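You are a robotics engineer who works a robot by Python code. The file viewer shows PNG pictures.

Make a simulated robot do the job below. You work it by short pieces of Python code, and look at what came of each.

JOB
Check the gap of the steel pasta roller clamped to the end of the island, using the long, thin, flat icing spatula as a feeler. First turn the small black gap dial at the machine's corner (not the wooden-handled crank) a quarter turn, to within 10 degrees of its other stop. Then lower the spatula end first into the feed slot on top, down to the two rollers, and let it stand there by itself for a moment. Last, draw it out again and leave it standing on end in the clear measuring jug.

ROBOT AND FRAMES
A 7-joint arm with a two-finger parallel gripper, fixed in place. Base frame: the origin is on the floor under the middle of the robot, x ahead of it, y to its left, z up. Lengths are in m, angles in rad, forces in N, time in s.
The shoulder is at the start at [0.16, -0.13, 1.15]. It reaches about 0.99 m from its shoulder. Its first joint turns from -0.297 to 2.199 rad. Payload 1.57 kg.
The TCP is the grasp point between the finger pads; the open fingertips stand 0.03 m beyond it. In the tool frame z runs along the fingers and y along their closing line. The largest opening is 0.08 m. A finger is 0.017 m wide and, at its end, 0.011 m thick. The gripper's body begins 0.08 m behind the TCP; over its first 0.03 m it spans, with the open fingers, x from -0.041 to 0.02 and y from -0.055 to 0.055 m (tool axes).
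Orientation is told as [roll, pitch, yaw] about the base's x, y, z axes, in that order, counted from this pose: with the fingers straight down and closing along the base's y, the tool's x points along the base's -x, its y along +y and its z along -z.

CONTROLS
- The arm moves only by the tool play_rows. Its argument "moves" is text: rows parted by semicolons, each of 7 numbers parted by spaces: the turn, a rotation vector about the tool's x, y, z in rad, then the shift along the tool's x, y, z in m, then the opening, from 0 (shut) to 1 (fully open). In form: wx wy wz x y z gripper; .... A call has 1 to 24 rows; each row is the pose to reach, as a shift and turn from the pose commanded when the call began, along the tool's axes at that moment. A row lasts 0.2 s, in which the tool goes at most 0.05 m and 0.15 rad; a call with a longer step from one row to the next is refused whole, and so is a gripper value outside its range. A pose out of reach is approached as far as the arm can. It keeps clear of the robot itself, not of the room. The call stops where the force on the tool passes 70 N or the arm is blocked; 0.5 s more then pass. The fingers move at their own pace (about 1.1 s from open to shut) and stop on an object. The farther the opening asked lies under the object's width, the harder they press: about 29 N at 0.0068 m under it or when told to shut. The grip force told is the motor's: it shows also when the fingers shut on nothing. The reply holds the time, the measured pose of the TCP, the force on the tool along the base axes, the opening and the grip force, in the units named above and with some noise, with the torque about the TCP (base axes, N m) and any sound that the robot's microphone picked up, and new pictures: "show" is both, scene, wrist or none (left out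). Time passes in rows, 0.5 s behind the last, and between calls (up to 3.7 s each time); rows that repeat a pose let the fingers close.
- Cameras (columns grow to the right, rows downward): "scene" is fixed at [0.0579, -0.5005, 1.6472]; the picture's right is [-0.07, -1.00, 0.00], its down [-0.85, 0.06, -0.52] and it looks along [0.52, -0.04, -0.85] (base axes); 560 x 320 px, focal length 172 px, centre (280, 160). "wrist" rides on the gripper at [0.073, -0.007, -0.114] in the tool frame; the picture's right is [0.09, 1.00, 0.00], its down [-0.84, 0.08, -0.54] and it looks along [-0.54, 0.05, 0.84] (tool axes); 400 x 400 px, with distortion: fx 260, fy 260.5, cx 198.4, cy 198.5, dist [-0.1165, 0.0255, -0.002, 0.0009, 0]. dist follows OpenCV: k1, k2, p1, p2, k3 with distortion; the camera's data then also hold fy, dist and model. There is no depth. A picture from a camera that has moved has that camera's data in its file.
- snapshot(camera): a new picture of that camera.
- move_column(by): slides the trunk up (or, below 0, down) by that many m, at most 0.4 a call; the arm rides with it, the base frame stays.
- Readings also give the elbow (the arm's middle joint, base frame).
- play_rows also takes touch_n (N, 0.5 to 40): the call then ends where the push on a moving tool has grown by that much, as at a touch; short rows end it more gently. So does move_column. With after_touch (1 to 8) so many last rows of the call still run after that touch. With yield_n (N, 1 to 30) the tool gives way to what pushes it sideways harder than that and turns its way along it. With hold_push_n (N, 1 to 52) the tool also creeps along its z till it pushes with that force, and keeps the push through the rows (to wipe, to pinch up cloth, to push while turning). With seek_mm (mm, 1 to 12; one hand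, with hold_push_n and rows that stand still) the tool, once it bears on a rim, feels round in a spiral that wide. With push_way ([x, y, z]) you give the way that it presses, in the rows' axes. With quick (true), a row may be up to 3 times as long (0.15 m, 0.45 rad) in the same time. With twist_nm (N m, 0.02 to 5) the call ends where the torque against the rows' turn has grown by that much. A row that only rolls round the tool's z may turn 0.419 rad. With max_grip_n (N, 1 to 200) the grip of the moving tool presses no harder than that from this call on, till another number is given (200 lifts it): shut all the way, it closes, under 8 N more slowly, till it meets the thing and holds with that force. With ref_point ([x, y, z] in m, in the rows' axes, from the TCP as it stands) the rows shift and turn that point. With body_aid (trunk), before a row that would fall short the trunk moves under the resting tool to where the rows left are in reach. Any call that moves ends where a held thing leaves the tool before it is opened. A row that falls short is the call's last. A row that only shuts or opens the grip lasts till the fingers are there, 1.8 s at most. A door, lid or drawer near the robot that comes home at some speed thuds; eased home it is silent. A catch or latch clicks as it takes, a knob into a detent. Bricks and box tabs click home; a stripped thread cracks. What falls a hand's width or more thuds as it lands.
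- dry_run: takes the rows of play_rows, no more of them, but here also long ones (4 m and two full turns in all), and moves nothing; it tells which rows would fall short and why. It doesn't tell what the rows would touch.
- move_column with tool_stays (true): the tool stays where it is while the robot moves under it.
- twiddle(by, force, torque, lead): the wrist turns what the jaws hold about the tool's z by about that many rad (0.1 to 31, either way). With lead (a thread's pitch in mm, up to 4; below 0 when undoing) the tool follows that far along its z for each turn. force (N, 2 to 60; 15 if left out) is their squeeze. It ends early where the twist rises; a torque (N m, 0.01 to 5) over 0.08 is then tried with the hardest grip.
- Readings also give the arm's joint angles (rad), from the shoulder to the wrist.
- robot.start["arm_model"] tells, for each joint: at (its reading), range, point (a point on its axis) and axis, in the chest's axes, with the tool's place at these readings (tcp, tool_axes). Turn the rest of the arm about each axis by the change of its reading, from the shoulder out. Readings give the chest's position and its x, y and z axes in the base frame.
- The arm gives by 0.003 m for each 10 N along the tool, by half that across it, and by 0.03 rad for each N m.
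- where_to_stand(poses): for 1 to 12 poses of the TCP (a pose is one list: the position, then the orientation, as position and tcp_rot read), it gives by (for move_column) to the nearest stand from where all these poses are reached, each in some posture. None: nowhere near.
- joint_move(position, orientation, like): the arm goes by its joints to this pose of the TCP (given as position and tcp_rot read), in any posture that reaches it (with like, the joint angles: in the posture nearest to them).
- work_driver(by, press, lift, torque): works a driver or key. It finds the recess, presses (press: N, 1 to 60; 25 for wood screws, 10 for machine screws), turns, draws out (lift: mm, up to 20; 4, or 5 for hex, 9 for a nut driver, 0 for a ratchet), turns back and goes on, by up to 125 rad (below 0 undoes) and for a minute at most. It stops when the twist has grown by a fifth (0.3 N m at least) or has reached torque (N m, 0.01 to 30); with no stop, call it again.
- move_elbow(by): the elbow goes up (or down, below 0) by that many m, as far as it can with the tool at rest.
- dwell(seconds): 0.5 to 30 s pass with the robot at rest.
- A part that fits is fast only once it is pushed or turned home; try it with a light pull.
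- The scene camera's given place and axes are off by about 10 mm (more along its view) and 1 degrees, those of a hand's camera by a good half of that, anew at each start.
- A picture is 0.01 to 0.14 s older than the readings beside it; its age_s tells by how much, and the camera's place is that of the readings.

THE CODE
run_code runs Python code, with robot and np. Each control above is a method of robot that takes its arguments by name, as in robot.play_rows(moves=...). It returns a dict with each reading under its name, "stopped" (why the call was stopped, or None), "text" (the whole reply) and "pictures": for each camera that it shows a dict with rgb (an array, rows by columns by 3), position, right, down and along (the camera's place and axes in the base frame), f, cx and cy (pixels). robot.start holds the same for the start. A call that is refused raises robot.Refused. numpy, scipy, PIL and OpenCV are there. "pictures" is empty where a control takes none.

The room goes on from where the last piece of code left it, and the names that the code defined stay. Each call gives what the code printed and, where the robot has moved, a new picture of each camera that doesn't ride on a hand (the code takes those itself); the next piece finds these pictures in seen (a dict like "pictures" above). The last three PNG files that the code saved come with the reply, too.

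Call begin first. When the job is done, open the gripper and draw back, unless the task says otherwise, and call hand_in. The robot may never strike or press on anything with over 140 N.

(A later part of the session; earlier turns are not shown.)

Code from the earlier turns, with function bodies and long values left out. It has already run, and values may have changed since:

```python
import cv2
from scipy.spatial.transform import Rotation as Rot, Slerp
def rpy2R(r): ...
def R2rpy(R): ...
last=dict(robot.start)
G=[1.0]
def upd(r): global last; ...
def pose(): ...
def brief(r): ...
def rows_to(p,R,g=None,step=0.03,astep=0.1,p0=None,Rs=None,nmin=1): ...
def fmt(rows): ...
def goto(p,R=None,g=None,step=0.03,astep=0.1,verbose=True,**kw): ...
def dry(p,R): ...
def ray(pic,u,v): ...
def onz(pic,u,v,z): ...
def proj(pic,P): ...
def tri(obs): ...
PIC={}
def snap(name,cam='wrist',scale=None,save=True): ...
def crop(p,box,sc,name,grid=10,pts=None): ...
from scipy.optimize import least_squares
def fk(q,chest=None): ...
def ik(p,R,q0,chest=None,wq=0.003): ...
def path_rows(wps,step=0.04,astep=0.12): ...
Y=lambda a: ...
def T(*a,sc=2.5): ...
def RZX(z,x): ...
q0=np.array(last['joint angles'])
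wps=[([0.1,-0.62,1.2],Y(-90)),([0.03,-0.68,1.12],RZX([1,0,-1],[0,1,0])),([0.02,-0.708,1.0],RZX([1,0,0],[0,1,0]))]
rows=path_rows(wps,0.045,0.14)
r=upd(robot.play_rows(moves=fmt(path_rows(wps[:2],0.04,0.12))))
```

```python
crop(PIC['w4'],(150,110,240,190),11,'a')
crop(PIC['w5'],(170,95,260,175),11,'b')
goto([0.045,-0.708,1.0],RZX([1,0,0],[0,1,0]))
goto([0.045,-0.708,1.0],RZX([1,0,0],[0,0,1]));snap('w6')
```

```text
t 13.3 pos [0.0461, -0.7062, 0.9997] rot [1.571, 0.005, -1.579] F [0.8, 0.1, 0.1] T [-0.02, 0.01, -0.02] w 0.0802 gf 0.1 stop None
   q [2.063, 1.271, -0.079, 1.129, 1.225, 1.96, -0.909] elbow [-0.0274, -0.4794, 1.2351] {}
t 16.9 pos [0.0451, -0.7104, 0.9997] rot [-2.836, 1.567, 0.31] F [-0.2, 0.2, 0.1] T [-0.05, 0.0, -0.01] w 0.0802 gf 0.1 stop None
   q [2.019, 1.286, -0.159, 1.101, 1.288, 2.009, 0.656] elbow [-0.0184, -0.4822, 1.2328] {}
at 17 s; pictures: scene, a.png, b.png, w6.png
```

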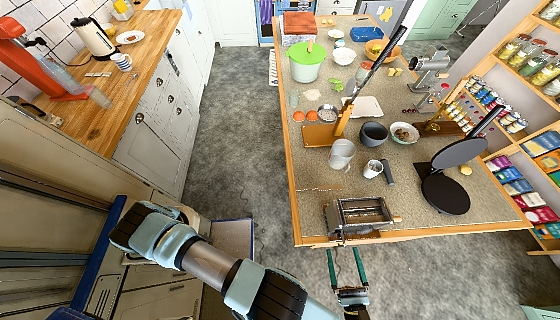

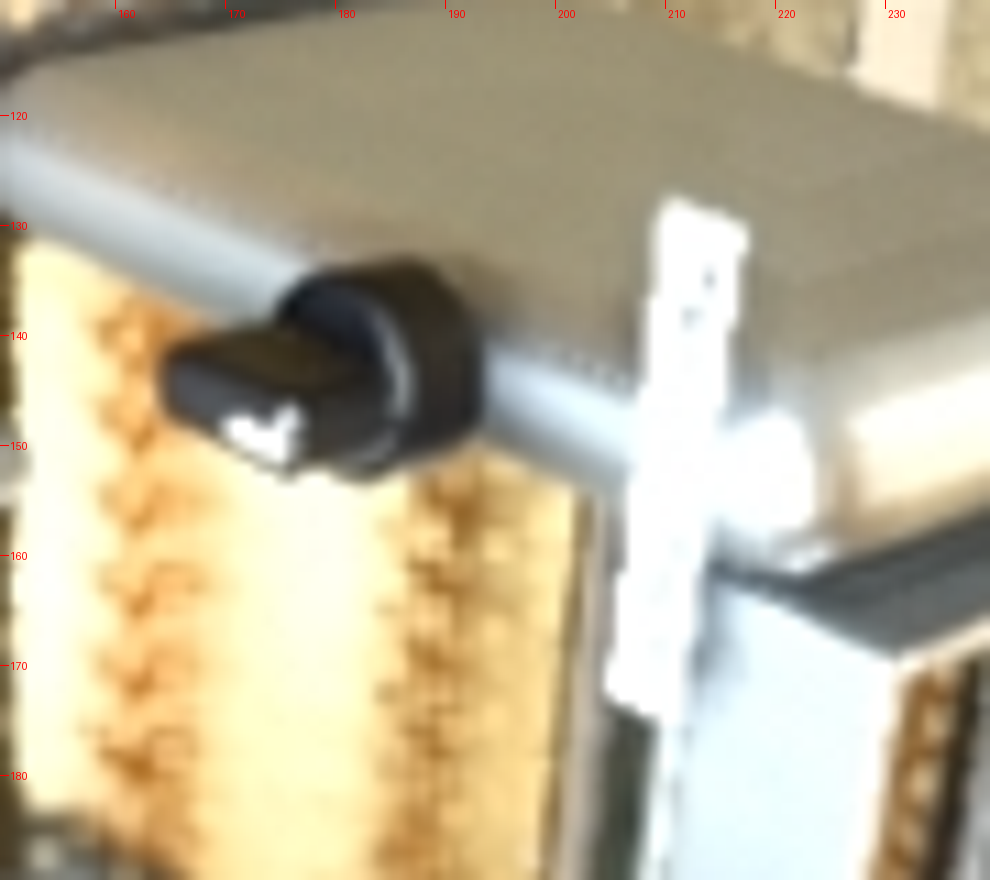

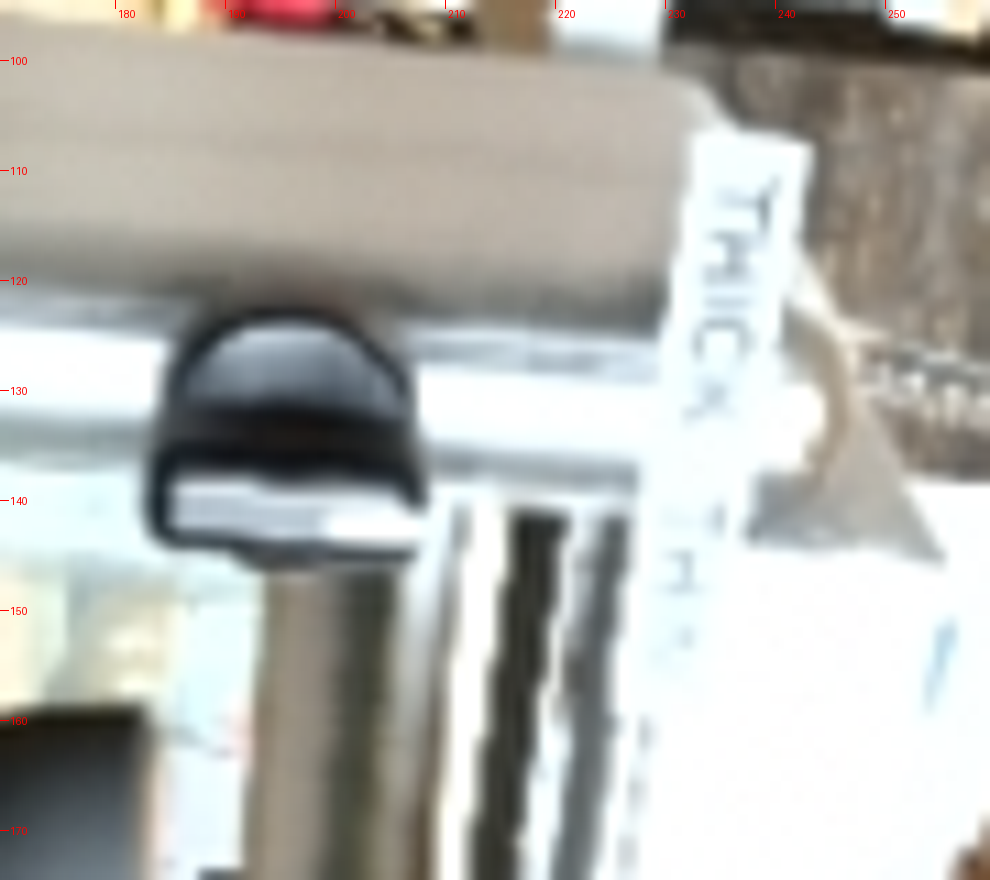

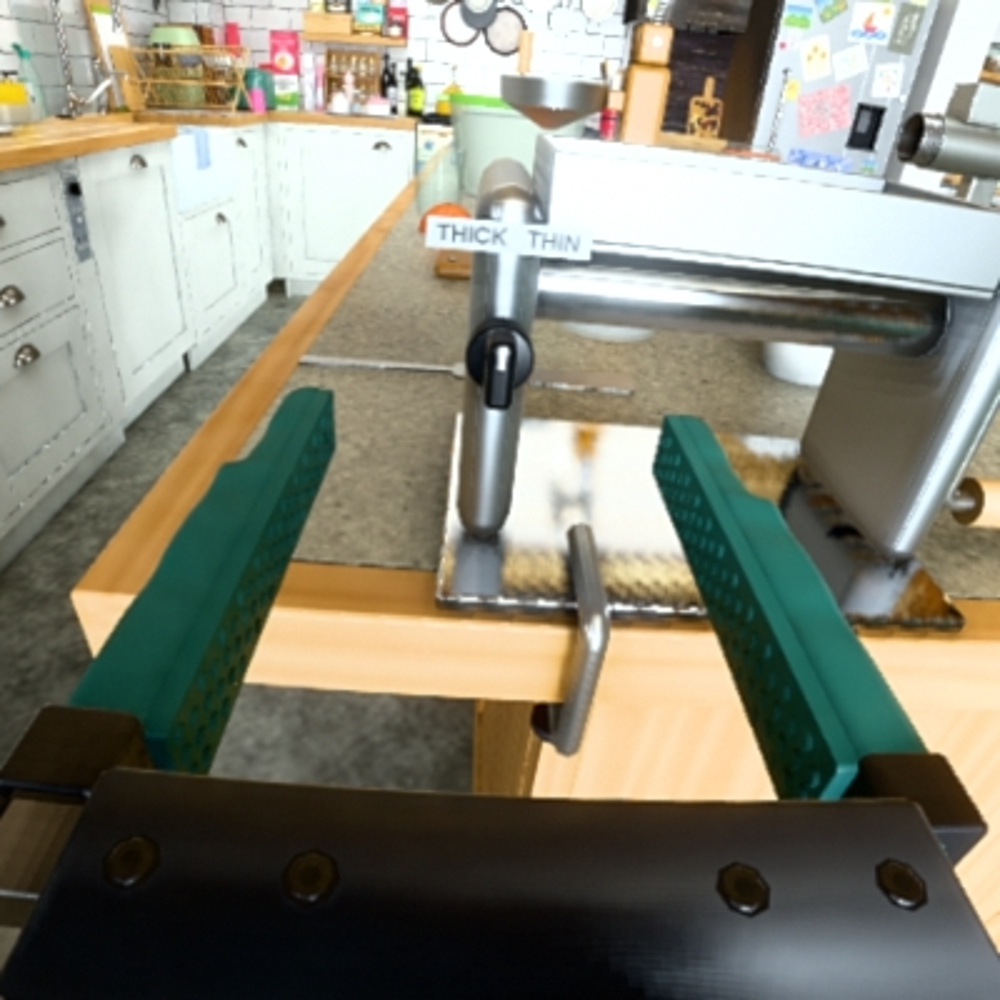

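```python
crop(PIC['w6'],(165,80,245,175),11,'a')
goto([0.06,-0.708,0.96],RZX([1,0,0],[0,0,1]));snap('w7')
crop(PIC['w7'],(165,35,245,130),11,'b')
```

```text
t 17.7 pos [0.0603, -0.7075, 0.9597] rot [2.792, 1.567, -0.348] F [-0.6, -0.5, -0.3] T [-0.01, -0.01, -0.03] w 0.0802 gf 0.0 stop None
   q [2.007, 1.347, -0.147, 1.098, 1.281, 1.974, 0.604] elbow [-0.0148, -0.4914, 1.2055] {}
at 18 s; pictures: scene, a.png, w7.png, b.png
```

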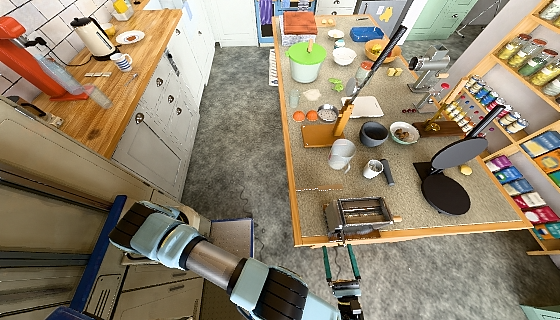

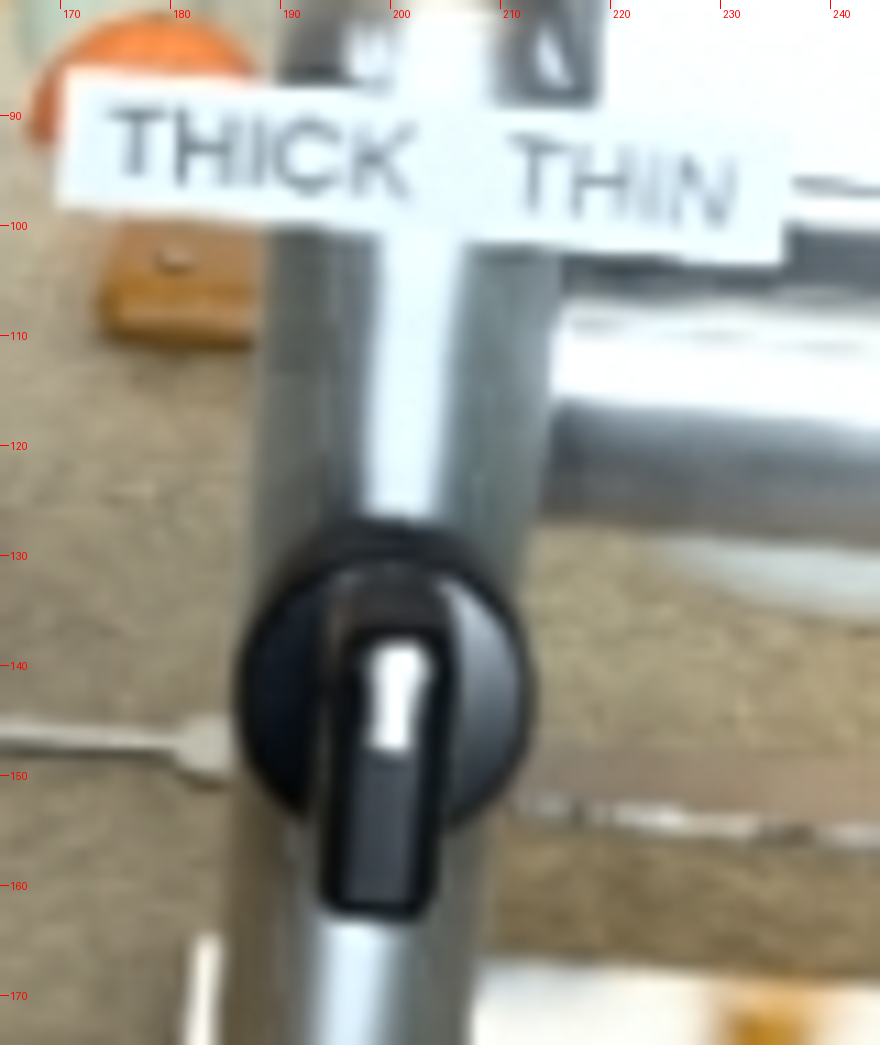

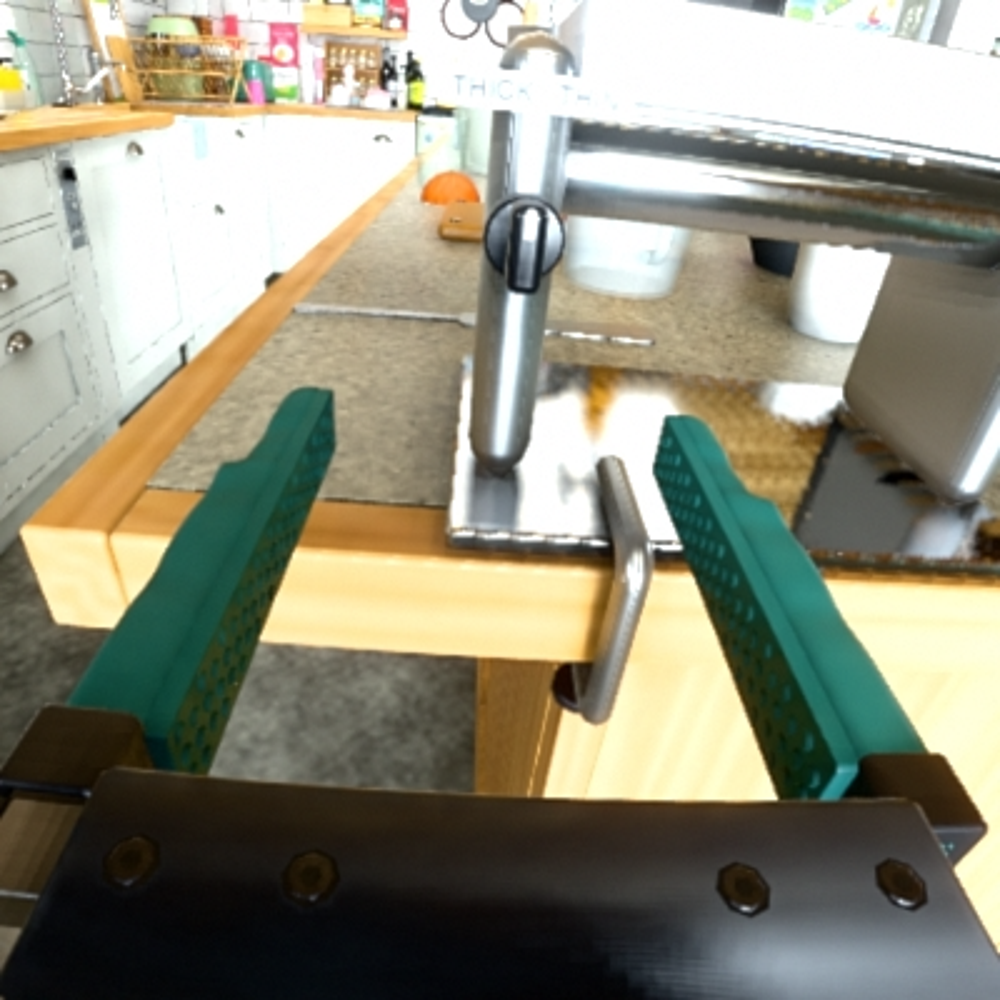

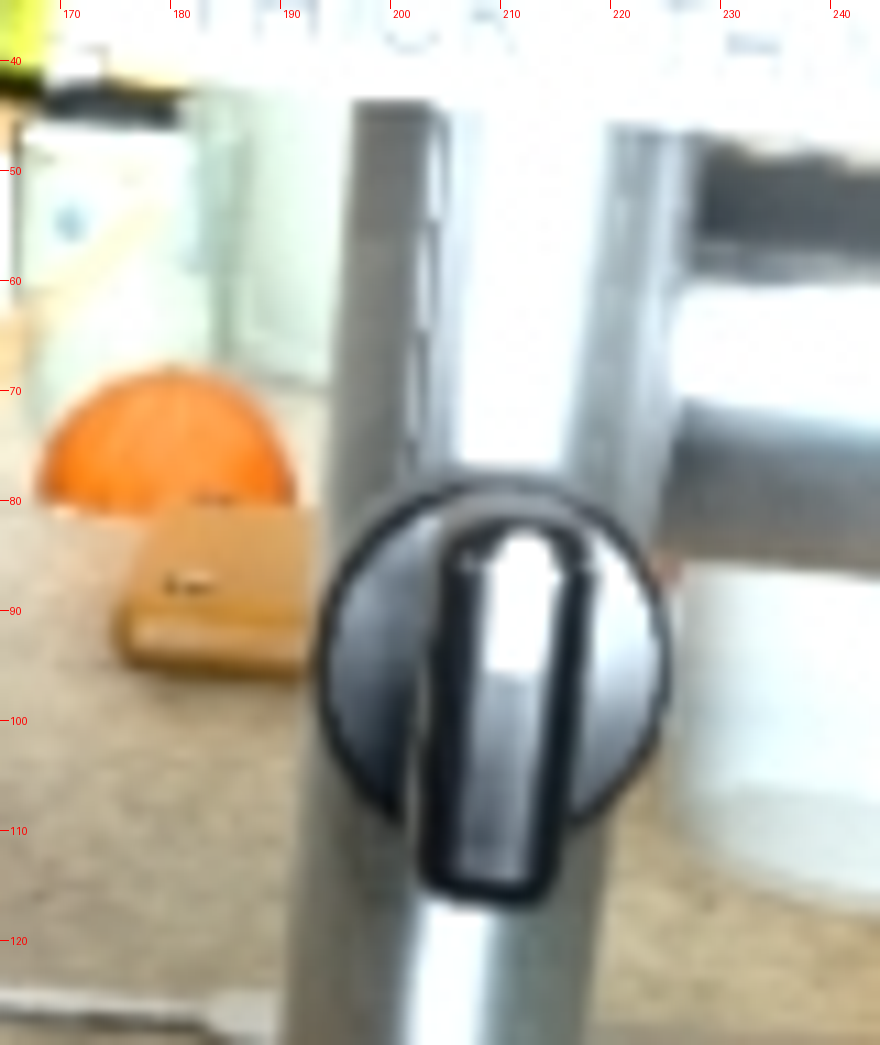

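```python
def u25(u,v): return ((u+.5)/2.5-.5,(v+.5)/2.5-.5)
TR={
'mark':{'w4':(170,147.5),'w5':(199,142.3),'w6':(200,147.7),'w7':(210.8,95.8)},
'labTL':{'w4':(217.5,130.5),'w5':(243.3,107.7),'w6':(170.8,85.7)},
'labBL':{'w4':(210,127.3),'w5':(232.7,106.3),'w6':(169.6,98.2)},
'corner':{'w1':u25(294,141),'w2':u25(430,105),'w3':u25(103,100),'w6':u25(71,591),'w7':u25(20,528)},
'inner':{'w1':u25(328,193),'w2':u25(474,165),'w3':u25(155,160),'w4':u25(339,39),'w7':u25(146,488)},
'hend':{'w1':u25(595,239),'w2':u25(795,203),'w3':u25(497,181),'w4':u25(609,77),'w6':u25(300,360),'w7':u25(294,310)},
'tip':{'w1':u25(539,485),'w3':u25(473,499),'w6':u25(632,384),'w7':u25(654,336)},
'basec':{'w1':u25(474,357),'w2':u25(650,351),'w3':u25(370,347),'w4':u25(519,255),'w5':u25(329,211),'w6':u25(458,412),'w7':u25(464,357)},
}
def corr(p,x):
    Rc=np.stack([p['right'],p['down'],p['along']],1)
    q=dict(p);q['position']=p['position']+Rc@x[:3];R2=Rc@Rot.from_rotvec(x[3:6]).as_matrix()
    q['right'],q['down'],q['along']=R2.T;return q
# automatic matches
sift=cv2.SIFT_create(contrastThreshold=0.02)
def fmask():
    m=np.full((400,400),255,np.uint8)
    for poly in ([(0,280),(25,275),(85,180),(115,150),(138,150),(138,185),(90,305),(310,315),(255,185),(262,160),(290,163),(372,295),(400,305),(400,400),(0,400)],):
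        cv2.fillPoly(m,[np.array(poly)],0)
    return m
def feats(n):
    g=cv2.cvtColor(PIC[n]['rgb'],cv2.COLOR_RGB2GRAY);g=cv2.resize(g,None,fx=2,fy=2,interpolation=cv2.INTER_CUBIC)
    k,d=sift.detectAndCompute(g,cv2.resize(fmask(),None,fx=2,fy=2,interpolation=cv2.INTER_NEAREST))
    return np.array([(np.array(a.pt)+.5)/2-.5 for a in k]),d
def automatch(names):
    F={n:feats(n) for n in names};out=[]
    for i,a in enumerate(names):
        for b in names[i+1:]:
            ms=cv2.BFMatcher().knnMatch(F[a][1],F[b][1],k=2);c=[]
            for m,n2 in ms:
                if m.distance<0.7*n2.distance:
                    ua,ub=F[a][0][m.queryIdx],F[b][0][m.trainIdx]
                    P,e=tri([(PIC[a],*ua),(PIC[b],*ub)])
                    if np.abs(e).max()<4 and (P-PIC[a]['position'])@PIC[a]['along']>0.05: c.append({a:tuple(ua),b:tuple(ub)})
            print(a,b,len(c),end=' | ');out+=c[::max(1,len(c)//25)]
    return out
AUTO=automatch(['w1','w2','w3','w4','w5','w6','w7'])
def tri_res(obs):
    A=np.zeros((3,3));b=np.zeros(3);L=[]
    for o,d in obs:
        M=np.eye(3)-np.outer(d,d);A+=M;b+=M@o;L.append((M,o))
    P=np.linalg.solve(A+1e-9*np.eye(3),b)
    return P,np.concatenate([M@(P-o)/np.linalg.norm(P-o)*260 for M,o in L])
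def camdir(p,u,v):
    o,d=ray(p,u,v);return np.array([d@p['right'],d@p['down'],d@p['along']])
def calib(tracks):
    names=sorted({n for t in tracks for n in t})
    D=[[(n,camdir(PIC[n],*uv)) for n,uv in t.items()] for t in tracks]
    def f(x):
        C={}
        for i,n in enumerate(names):
            c=corr(PIC[n],x[:6]+x[6+6*i:12+6*i]);C[n]=(c['position'],np.stack([c['right'],c['down'],c['along']],1))
        r=[tri_res([(C[n][0],C[n][1]@d) for n,d in t])[1] for t in D]
        return np.r_[np.concatenate(r)/0.5,x[:3]/0.005,x[3:6]/0.01,(x[6:].reshape(-1,6)/np.array([.0005]*3+[.002]*3)).ravel()]
    r=least_squares(f,np.zeros(6+6*len(names)),loss='soft_l1',x_scale=0.003,max_nfev=25)
    print('\nx',r.x[:6],'sd',np.sqrt(np.diag(np.linalg.inv(r.jac.T@r.jac)))[:6],'rms',np.sqrt(np.mean(r.fun**2)),np.sqrt(np.mean(f(r.x*0)**2)))
    return r.x[:6]
XC=calib(list(TR.values())+AUTO)
for k,t in TR.items():
    print(k,tri([(PIC[n],*uv) for n,uv in t.items()])[0],*tri([(corr(PIC[n],XC),*uv) for n,uv in t.items()]))
```

```text
w1 w2 892 | w1 w3 902 | w1 w4 59 | w1 w5 3 | w1 w6 11 | w1 w7 27 | w2 w3 749 | w2 w4 112 | w2 w5 1 | w2 w6 5 | w2 w7 16 | w3 w4 43 | w3 w5 1 | w3 w6 4 | w3 w7 10 | w4 w5 5 | w4 w6 17 | w4 w7 2 | w5 w6 3 | w5 w7 11 | w6 w7 221 | 
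x [-0.002  -0.0013 -0.0018 -0.0034 -0.0026  0.0065] sd [0.001  0.0014 0.0026 0.0026 0.0027 0.0024] rms 1.192973966759867 2.4312081783447086
mark [ 0.1062 -0.7118  1.0009] [ 0.1041 -0.7099  1.0009] [array([1.5, 0.6]), array([ 4.1, -0.6]), array([-0.6,  2.6]), array([0.5, 4.8])]
labTL [ 0.1351 -0.6873  1.0365] [ 0.1334 -0.6861  1.0359] [array([0.8, 0.1]), array([ 2.1, -0.5]), array([0.7, 3.4])]
labBL [ 0.1344 -0.6868  1.0272] [ 0.1327 -0.6855  1.0266] [array([0.9, 0.2]), array([ 2.2, -0.6]), array([0.7, 3.7])]
corner [ 0.1004 -0.5618  0.9062] [ 0.0991 -0.56    0.9089] [array([-0.2,  0.4]), array([1.3, 0.4]), array([-0.7, -0.4]), array([-1.5,  0.3]), array([0.5, 0.6])]
inner [ 0.1271 -0.5918  0.9072] [ 0.1252 -0.5904  0.909 ] [array([-0.2, -0.3]), array([0.2, 0.1]), array([-0.8, -0.7]), array([1.6, 0.6]), array([0.7, 1.6])]
hend [ 0.3266 -0.5904  0.9087] [ 0.3241 -0.5899  0.9105] [array([ 0.1, -0.1]), array([-0.2, -0.7]), array([-0.9, -0.6]), array([ 1.9, -0.2]), array([0.4, 0.9]), array([1.2, 0.4])]
tip [ 0.3298 -0.8076  0.9113] [ 0.3265 -0.806   0.9126] [array([ 0., -0.]), array([-0. , -0.2]), array([ 0.2, -0.1]), array([0.1, 0. ])]
basec [ 0.2541 -0.6959  0.9138] [ 0.2514 -0.6948  0.9144] [array([ 0.9, -0.3]), array([-0.3,  0.1]), array([-1. , -0.3]), array([ 1.6, -0.3]), array([ 3.2, -0.2]), array([-0.3,  2.5]), array([1.3, 2.2])]
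at 18 s; pictures: none, as the robot has not moved
```

```python
p0,Rs=pose()
pic=PIC['w7']
tips=[p0+Rs@np.array([x,y,0.03]) for y in(-0.04,0.04) for x in (0.0085,-0.0085)]
print(proj(pic,tips));print(proj(corr(pic,XC),tips))
crop(pic,(100,140,300,220),6,'a',pts=tips)
XC2=calib(list(TR.values()))
for k,t in TR.items():
    print(k,*tri([(corr(PIC[n],XC2),*uv) for n,uv in t.items()]))
print(proj(corr(pic,XC2),tips))
print(Rs.T@(pic['position']-p0),Rs.T@pic['right'],Rs.T@pic['along'])
```

```text
[[132.4719 152.748 ]
 [133.5236 177.5935]
 [263.2726 163.955 ]
 [257.4684 187.6905]]
[[136.8136 154.8622]
 [137.8332 179.3279]
 [266.2421 165.0658]
 [260.4981 188.4737]]

x [-0.0003 -0.0004  0.0003 -0.005   0.0014  0.0076] sd [0.0008 0.0011 0.0021 0.0029 0.0025 0.0053] rms 0.4651804077873786 0.9898087324181188
mark [ 0.1064 -0.7123  1.0008] [array([0.1, 0.7]), array([ 0.5, -0.7]), array([-0.7, -0.3]), array([0.5, 1.4])]
labTL [ 0.1351 -0.6882  1.0367] [array([-0.3,  0.4]), array([-0.4, -0.6]), array([ 0.2, -0.7])]
labBL [ 0.1345 -0.6877  1.0274] [array([-0.2,  0.5]), array([-0.2, -0.7]), array([ 0.1, -0.3])]
corner [ 0.1024 -0.5621  0.9057] [array([-0.6,  0.2]), array([1.2, 0.2]), array([-0.6, -0.7]), array([-1.,  0.]), array([1.3, 0.6])]
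inner [ 0.1291 -0.5925  0.9068] [array([-0.3, -0.3]), array([0.4, 0.1]), array([-0.5, -0.9]), array([0.3, 0.7]), array([1.2, 0.3])]
hend [ 0.3287 -0.5922  0.9083] [array([0.1, 0.1]), array([-0.2, -0.5]), array([-0.2, -0.5]), array([ 0.2, -0.2]), array([0.1, 0.1]), array([ 0.9, -0.2])]
tip [ 0.3309 -0.8102  0.9091] [array([-0.3,  0.2]), array([ 0.3, -0. ]), array([-0.1, -0.2]), array([-0.2,  0.2])]
basec [ 0.2554 -0.6974  0.9136] [array([0.7, 0.1]), array([-0.3,  0.4]), array([-0.8,  0.1]), array([ 0.6, -0.4]), array([ 0.3, -0.4]), array([-0.7,  0.7]), array([1. , 0.4])]
[[132.0551 152.5645]
 [133.3045 177.4458]
 [263.2655 162.827 ]
 [257.5742 186.6199]]
[ 0.0729 -0.0059 -0.1149] [0.0923 0.9957 0.0013] [-0.5406  0.049   0.8399]
at 18 s; pictures: a.png
```

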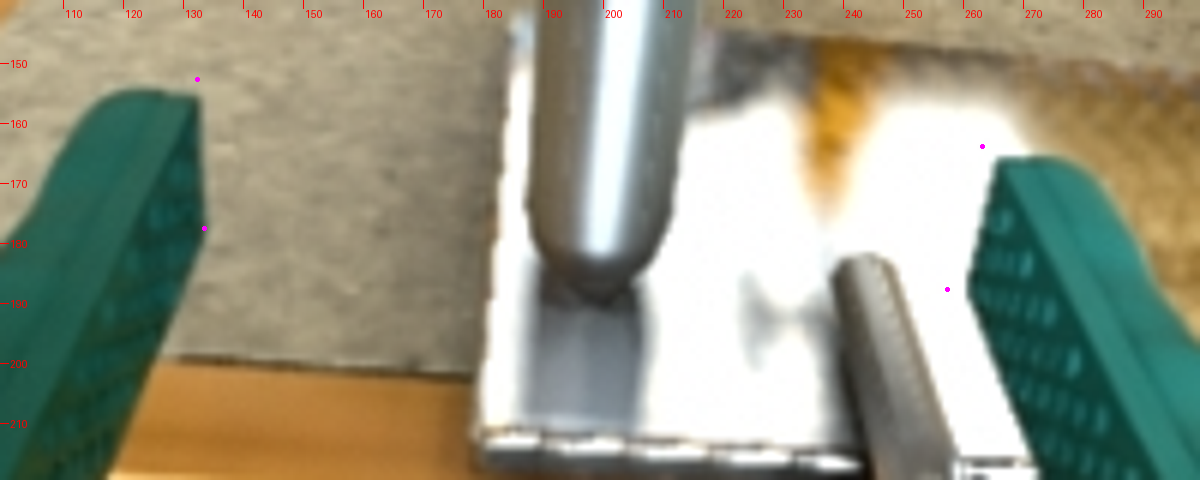

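```python
C=lambda n: corr(PIC[n],XC2)
print('ridge front centre',tri([(C('w7'),210.2,99.3),(C('w6'),199.3,150.2),(C('w5'),195.7,141.5),(C('w4'),169.3,146.8)]))
print('disk front centre',tri([(C('w7'),209.3,95.2),(C('w6'),199.4,143.3),(C('w5'),195.3,133.8),(C('w4'),180.5,144.5)]))
print('ridge from above',[onz(C('w2'),u,v,1.008) for u,v in[(168,164),(177.5,164),(186,164)]])
d=np.linalg.norm(C('w7')['position']-[0.106,-0.712,0.998]);print(d, 13.5/260*d*.93,35/260*d*.93)
```

```text
ridge front centre (array([ 0.1074, -0.7123,  0.9984]), [array([0.6, 1.6]), array([-0.3, -0.2]), array([ 0.8, -0.7]), array([0.1, 0.4])])
disk front centre (array([ 0.1237, -0.7125,  0.9978]), [array([0.6, 1.3]), array([-0.4, -0.6]), array([0.5, 0.5]), array([ 0. , -0.5])])
ridge from above [array([ 0.1098, -0.7084,  1.008 ]), array([ 0.1228, -0.7074,  1.008 ]), array([ 0.1344, -0.7064,  1.008 ])]
0.1643904088550569 0.007938159935289383 0.020580414647046547
at 18 s; pictures: none, as the robot has not moved
```

```python
RD=RZX([1,0,0],[0,0,1])
goto([0.06,-0.7123,0.998],RD,g=0.35,step=0.015)
goto([0.072,-0.7123,0.998],RD,step=0.01)
snap('w8')
goto([0.0895,-0.7123,0.998],RD,step=0.005,touch_n=5)
snap('w9');crop(PIC['w9'],(140,110,260,230),8,'a')
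```

```text
t 18.6 pos [0.0599, -0.7123, 0.9995] rot [0.163, 1.565, -2.98] F [-0.9, 0.0, -0.2] T [0.01, 0.0, 0.0] w 0.0288 gf 0.0 stop None
   q [2.005, 1.271, -0.141, 1.133, 1.281, 1.976, 0.644] elbow [-0.0136, -0.4862, 1.2355] {}
t 19.5 pos [0.0715, -0.7129, 0.9966] rot [-3.141, 1.567, 0.001] F [-0.9, 0.2, 0.1] T [-0.04, -0.01, -0.02] w 0.0288 gf 0.0 stop None
   q [1.995, 1.265, -0.133, 1.159, 1.286, 1.963, 0.632] elbow [-0.0079, -0.4877, 1.2362] {}
t 20.8 pos [0.0889, -0.7108, 0.9986] rot [-0.25, 1.564, 2.893] F [0.5, 0.0, 0.6] T [0.02, 0.0, 0.03] w 0.0288 gf 0.0 stop None
   q [1.97, 1.239, -0.129, 1.211, 1.286, 1.934, 0.614] elbow [0.0009, -0.4905, 1.2469] {}
at 21 s; pictures: scene, w8.png, w9.png, a.png
```

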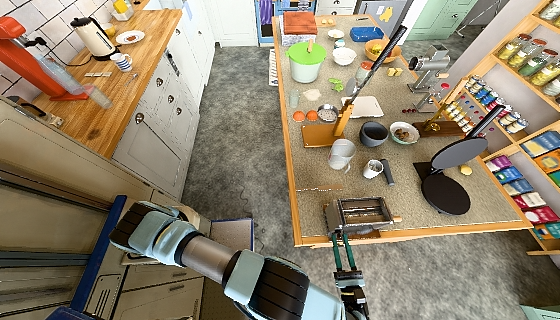

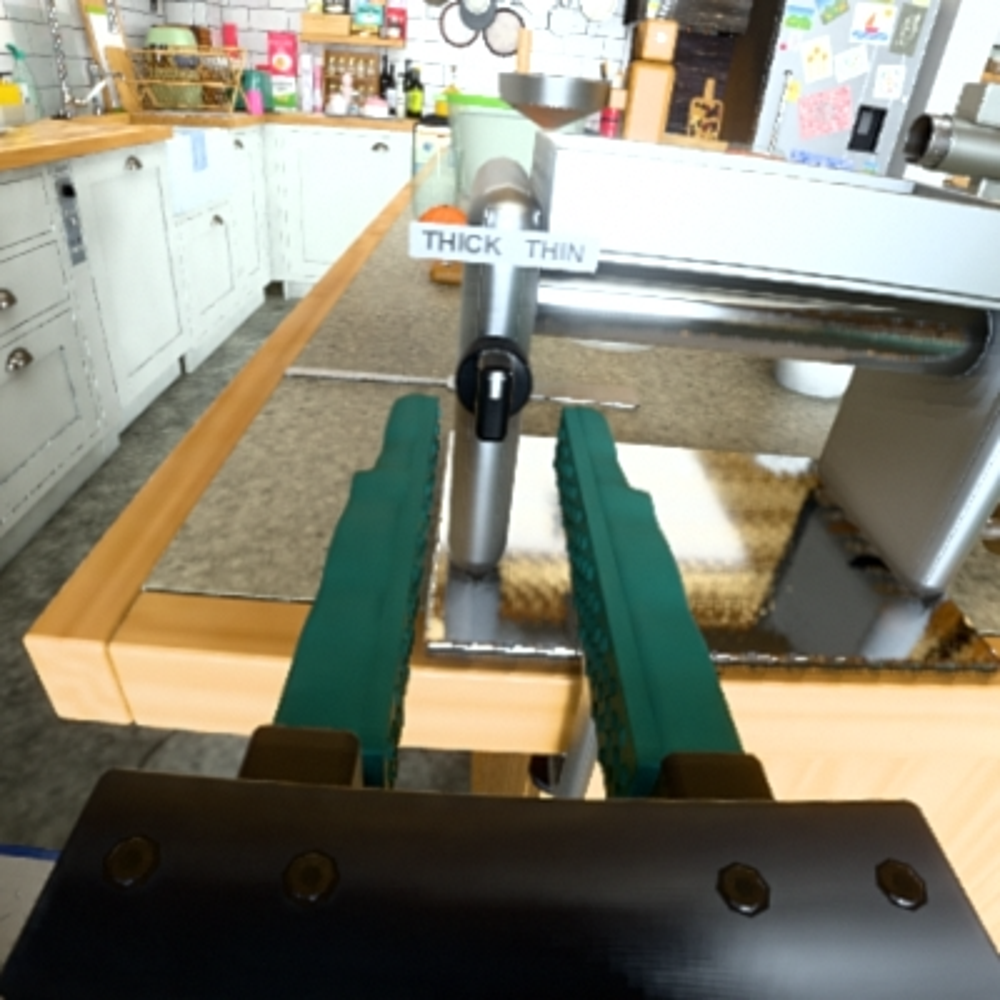

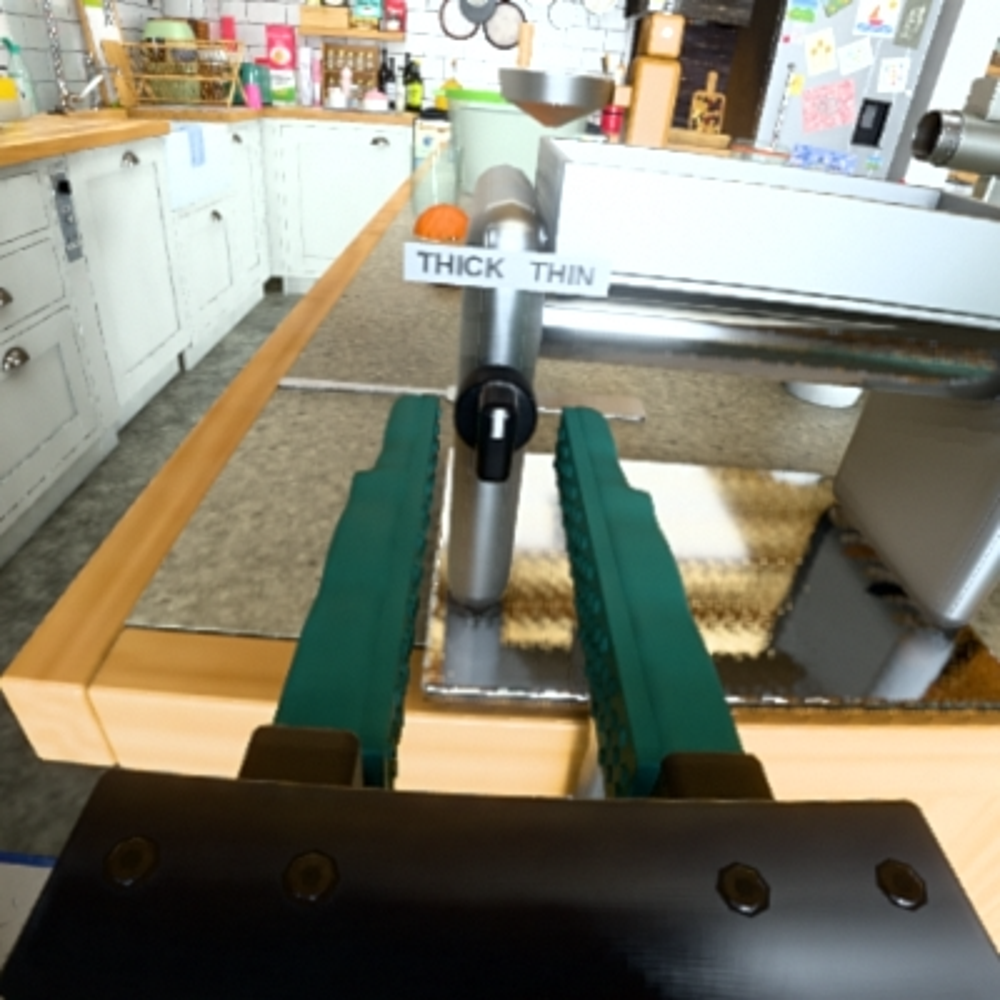

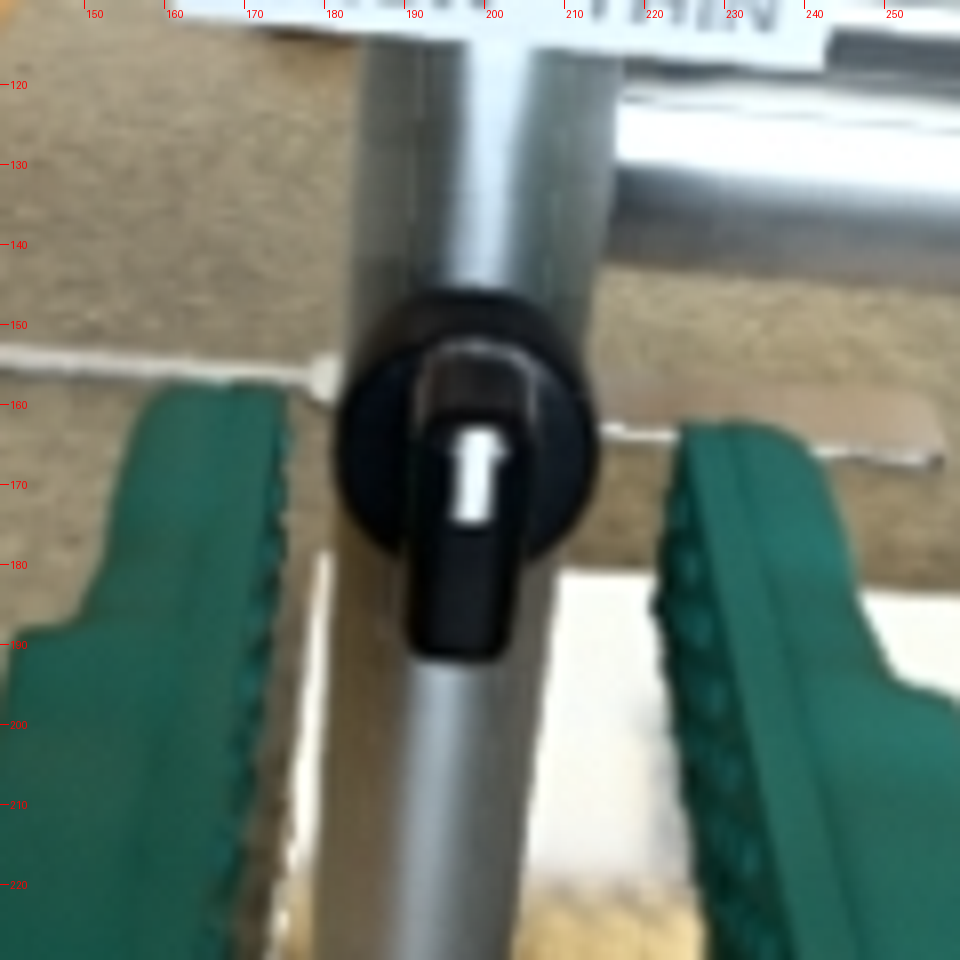

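```python
def rel(w=(0,0,0),d=(0,0,0),n=1,g=None,hold=0,**kw):
    if g is not None: G[0]=g
    rows=[list(np.array(w)*i/n)+list(np.array(d)*i/n)+[G[0]] for i in range(1,n+1)]
    rows+= [rows[-1]]*hold
    r=upd(robot.play_rows(moves=fmt(rows),**kw));return r
def roll():
    R=pose()[1];return np.degrees(np.arctan2(-R[1,0],R[2,0]))
r=rel(g=0,hold=3,max_grip_n=25);print(r['text'])
r=rel(w=(0,0,0.15),n=6,twist_nm=0.3);print(r['text'],roll())
snap('w10')
```

```text
time: 22.7
position: [0.0895, -0.7118, 0.999]
tcp_rot: [-0.78, 1.566, 2.365]
ft_force: [0.0, 2.5, -0.2]
mean force: [0.06, 1.69, -0.14]
torque: [-0.01, -0.02, 0.05]
grip_width: 0.0087
grip_force: 24.5
joint angles: [1.97, 1.239, -0.127, 1.211, 1.285, 1.934, 0.616]
elbow: [0.0009, -0.4905, 1.2469]
joints allow a turn about the tool's z of: [2.269, -3.665]
trunk travel left (down, up): [-0.729, 0.061]
chest position: [0.1591, -0.0003, 1.1529]
chest axes: [[1.0, 0.0, 0.0], [0.0, 1.0, 0.0005], [0.0, -0.0005, 1.0]]
time: 24.2
position: [0.0895, -0.7116, 0.9989]
tcp_rot: [-1.551, 1.424, 1.593]
ft_force: [-1.5, 4.0, 2.6]
torque: [-0.08, 0.07, 0.01]
grip_width: 0.0087
grip_force: 24.4
joint angles: [1.983, 1.239, -0.106, 1.213, 1.271, 1.922, 0.761]
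elbow: [-0.0013, -0.4919, 1.2524]
joints allow a turn about the tool's z of: [2.269, -3.84]
trunk travel left (down, up): [-0.729, 0.061]
chest position: [0.159, -0.0002, 1.1534]
chest axes: [[1.0, 0.0, 0.0001], [0.0, 1.0, 0.0004], [-0.0001, -0.0004, 1.0]] 8.408766425667437
at 24 s; pictures: scene, w10.png
```

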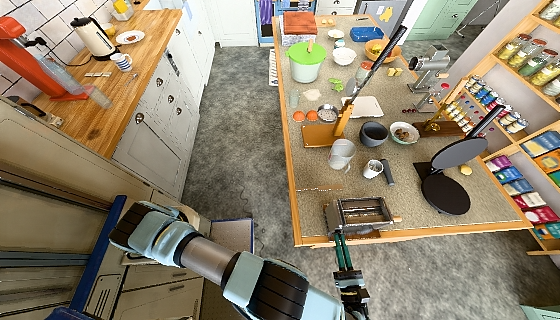

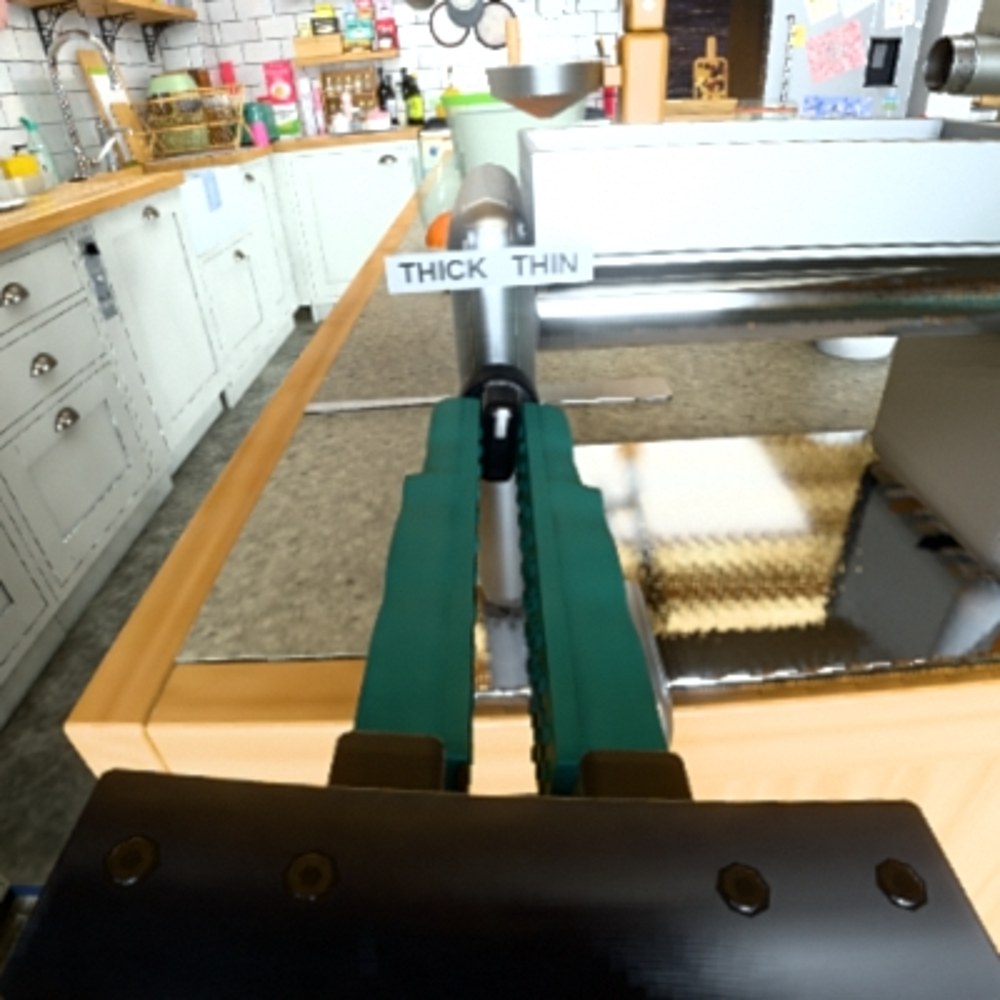

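```python
for i in range(9):
    r=rel(w=(0,0,0.15),n=4,twist_nm=0.25)
    print(round(roll(),1),r['position'],r['ft_force'],r['torque'],r['grip_width'],r['stopped'],[l for l in r['text'].split('\n') if 'sound' in l or 'click' in l])
    if r['stopped'] or abs(r['torque'][0])>0.25 or np.linalg.norm(r['ft_force'])>15 or r['grip_width']>0.0105: break
snap('w11')
```

```text
17.3 [0.0895, -0.7113, 0.999] [-1.3, 4.9, -0.2] [0.03, -0.06, 0.11] 0.0087 None []
25.8 [0.0904, -0.7103, 0.9985] [0.2, 3.3, 2.6] [-0.02, 0.05, -0.01] 0.0087 None []
34.4 [0.0904, -0.7102, 0.9986] [-1.9, 3.6, -0.8] [0.0, 0.06, -0.05] 0.0087 None []
42.8 [0.0904, -0.71, 0.9987] [-0.9, 7.1, 3.3] [-0.06, 0.08, 0.07] 0.0087 None []
51.3 [0.0905, -0.7098, 0.9989] [-1.7, 3.9, 2.8] [-0.02, -0.03, 0.04] 0.0087 None []
59.9 [0.0887, -0.7109, 0.9989] [-1.3, 5.7, 3.3] [-0.07, -0.07, -0.03] 0.0087 None []
68.9 [0.0887, -0.7108, 0.9991] [-0.7, 9.1, 1.7] [-0.08, -0.13, 0.21] 0.0087 None []
77.5 [0.0887, -0.7107, 0.9993] [-1.0, 5.8, 3.6] [-0.08, -0.05, 0.28] 0.0087 None []
86.0 [0.0897, -0.7106, 0.999] [-2.3, 5.2, 2.6] [-0.03, -0.18, 0.19] 0.0087 None []
at 34 s; pictures: scene, w11.png
```

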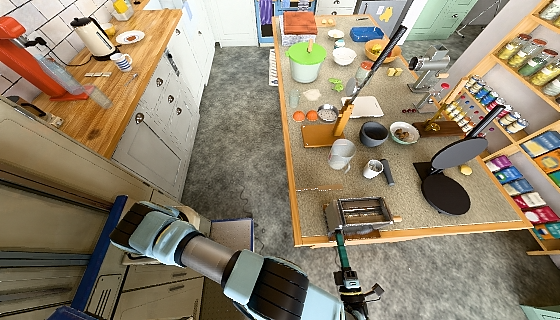

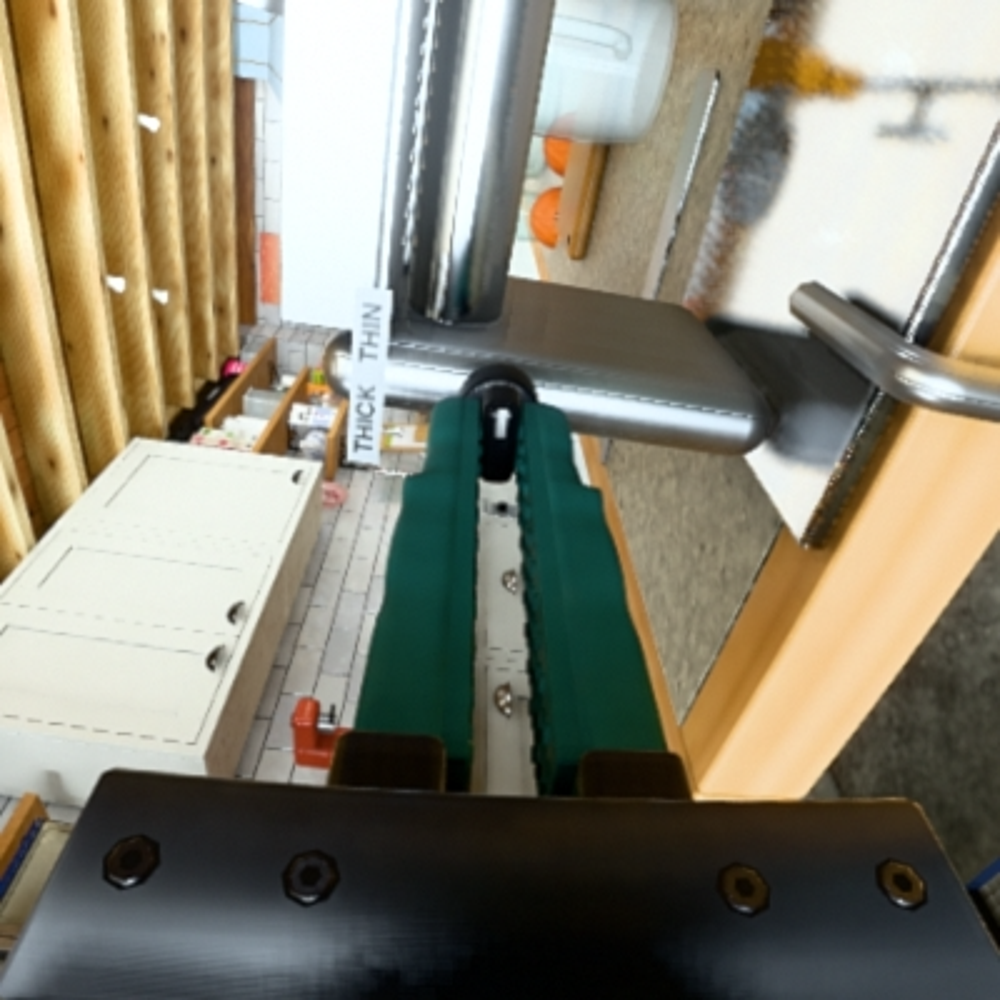

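```python
for i in range(5):
    r=rel(w=(0,0,0.035),n=2,twist_nm=0.2)
    r2=upd(robot.dwell(seconds=0.5))
    print(round(roll(),1),r['position'],r2['ft_force'],r['torque'],r2['torque'],r['grip_width'],r['stopped'],[l for l in r['text'].split('\n') if 'sound' in l or 'click' in l])
    if r['stopped'] or abs(r['torque'][0]+r2['torque'][0])/2>0.16 or r['grip_width']>0.0095: break
print(r2['text'])
```

```text
87.9 [0.0897, -0.7106, 0.9991] [-1.5, 6.1, 3.1] [-0.06, -0.12, 0.11] [-0.07, -0.18, 0.26] 0.0087 None []
89.7 [0.0897, -0.7106, 0.9991] [-1.4, 7.4, 5.1] [-0.05, -0.11, 0.11] [-0.08, -0.19, -0.04] 0.0087 None []
89.9 [0.0897, -0.7107, 0.9991] [-0.4, 3.2, 2.0] [-0.03, 0.08, 0.06] [-0.03, 0.03, 0.03] 0.0087 stopped in row 2: the torque grew by the amount asked; the commanded pose is now the measured one []
time: 37.2
position: [0.0897, -0.7107, 0.9991]
tcp_rot: [-1.571, 0.001, 1.576]
ft_force: [-0.4, 3.2, 2.0]
mean force: [-0.65, 3.21, 2.61]
torque: [-0.03, 0.03, 0.03]
grip_width: 0.0087
grip_force: 25.0
joint angles: [1.97, 1.232, -0.129, 1.22, 1.286, 1.939, 2.182]
elbow: [0.0034, -0.4912, 1.2479]
trunk travel left (down, up): [-0.726, 0.064]
chest position: [0.159, -0.0001, 1.1521]
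chest axes: [[1.0, 0.0, 0.0], [0.0, 1.0, 0.0004], [0.0, -0.0004, 1.0]]
at 37 s; pictures: scene
```

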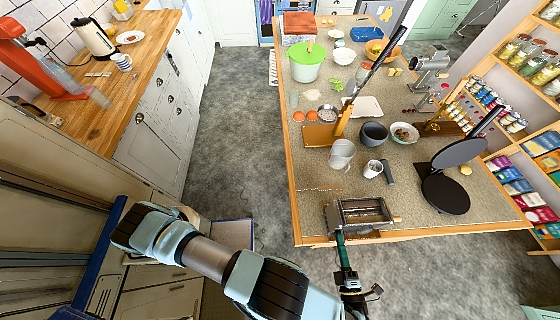

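```python
rel(g=0.4,hold=2)
r=rel(d=(0,0,-0.04),n=4);brief(r)
goto([0.05,-0.7123,0.985],RD);snap('w12');crop(PIC['w12'],(160,60,250,160),9,'a')
goto([0.05,-0.70,1.06],RD,g=1.0);snap('w13')
```

```text
t 40.5 pos [0.0489, -0.71, 0.9993] rot [-1.571, -0.001, 1.576] F [0.2, 0.4, 0.2] T [0.0, 0.01, 0.0] w 0.0315 gf 0.0 stop None
   q [2.026, 1.278, -0.134, 1.11, 1.271, 1.993, 2.231] elbow [-0.018, -0.4811, 1.2297] {}
t 44.1 pos [0.0501, -0.7114, 0.986] rot [2.468, 1.566, -0.675] F [-0.5, -0.3, 0.8] T [0.01, 0.0, -0.01] w 0.0315 gf 0.1 stop None
   q [2.107, 1.302, 0.026, 1.093, 1.157, 1.904, 0.681] elbow [-0.0416, -0.4751, 1.2206] {}
t 45.1 pos [0.0511, -0.7004, 1.0604] rot [-0.853, 1.562, 2.283] F [0.5, 1.1, 0.2] T [-0.04, 0.02, 0.0] w 0.0801 gf 0.0 stop None
   q [2.107, 1.126, 0.01, 1.232, 1.171, 1.923, 0.717] elbow [-0.033, -0.4586, 1.2887] {}
at 45 s; pictures: scene, w12.png, a.png, w13.png
```

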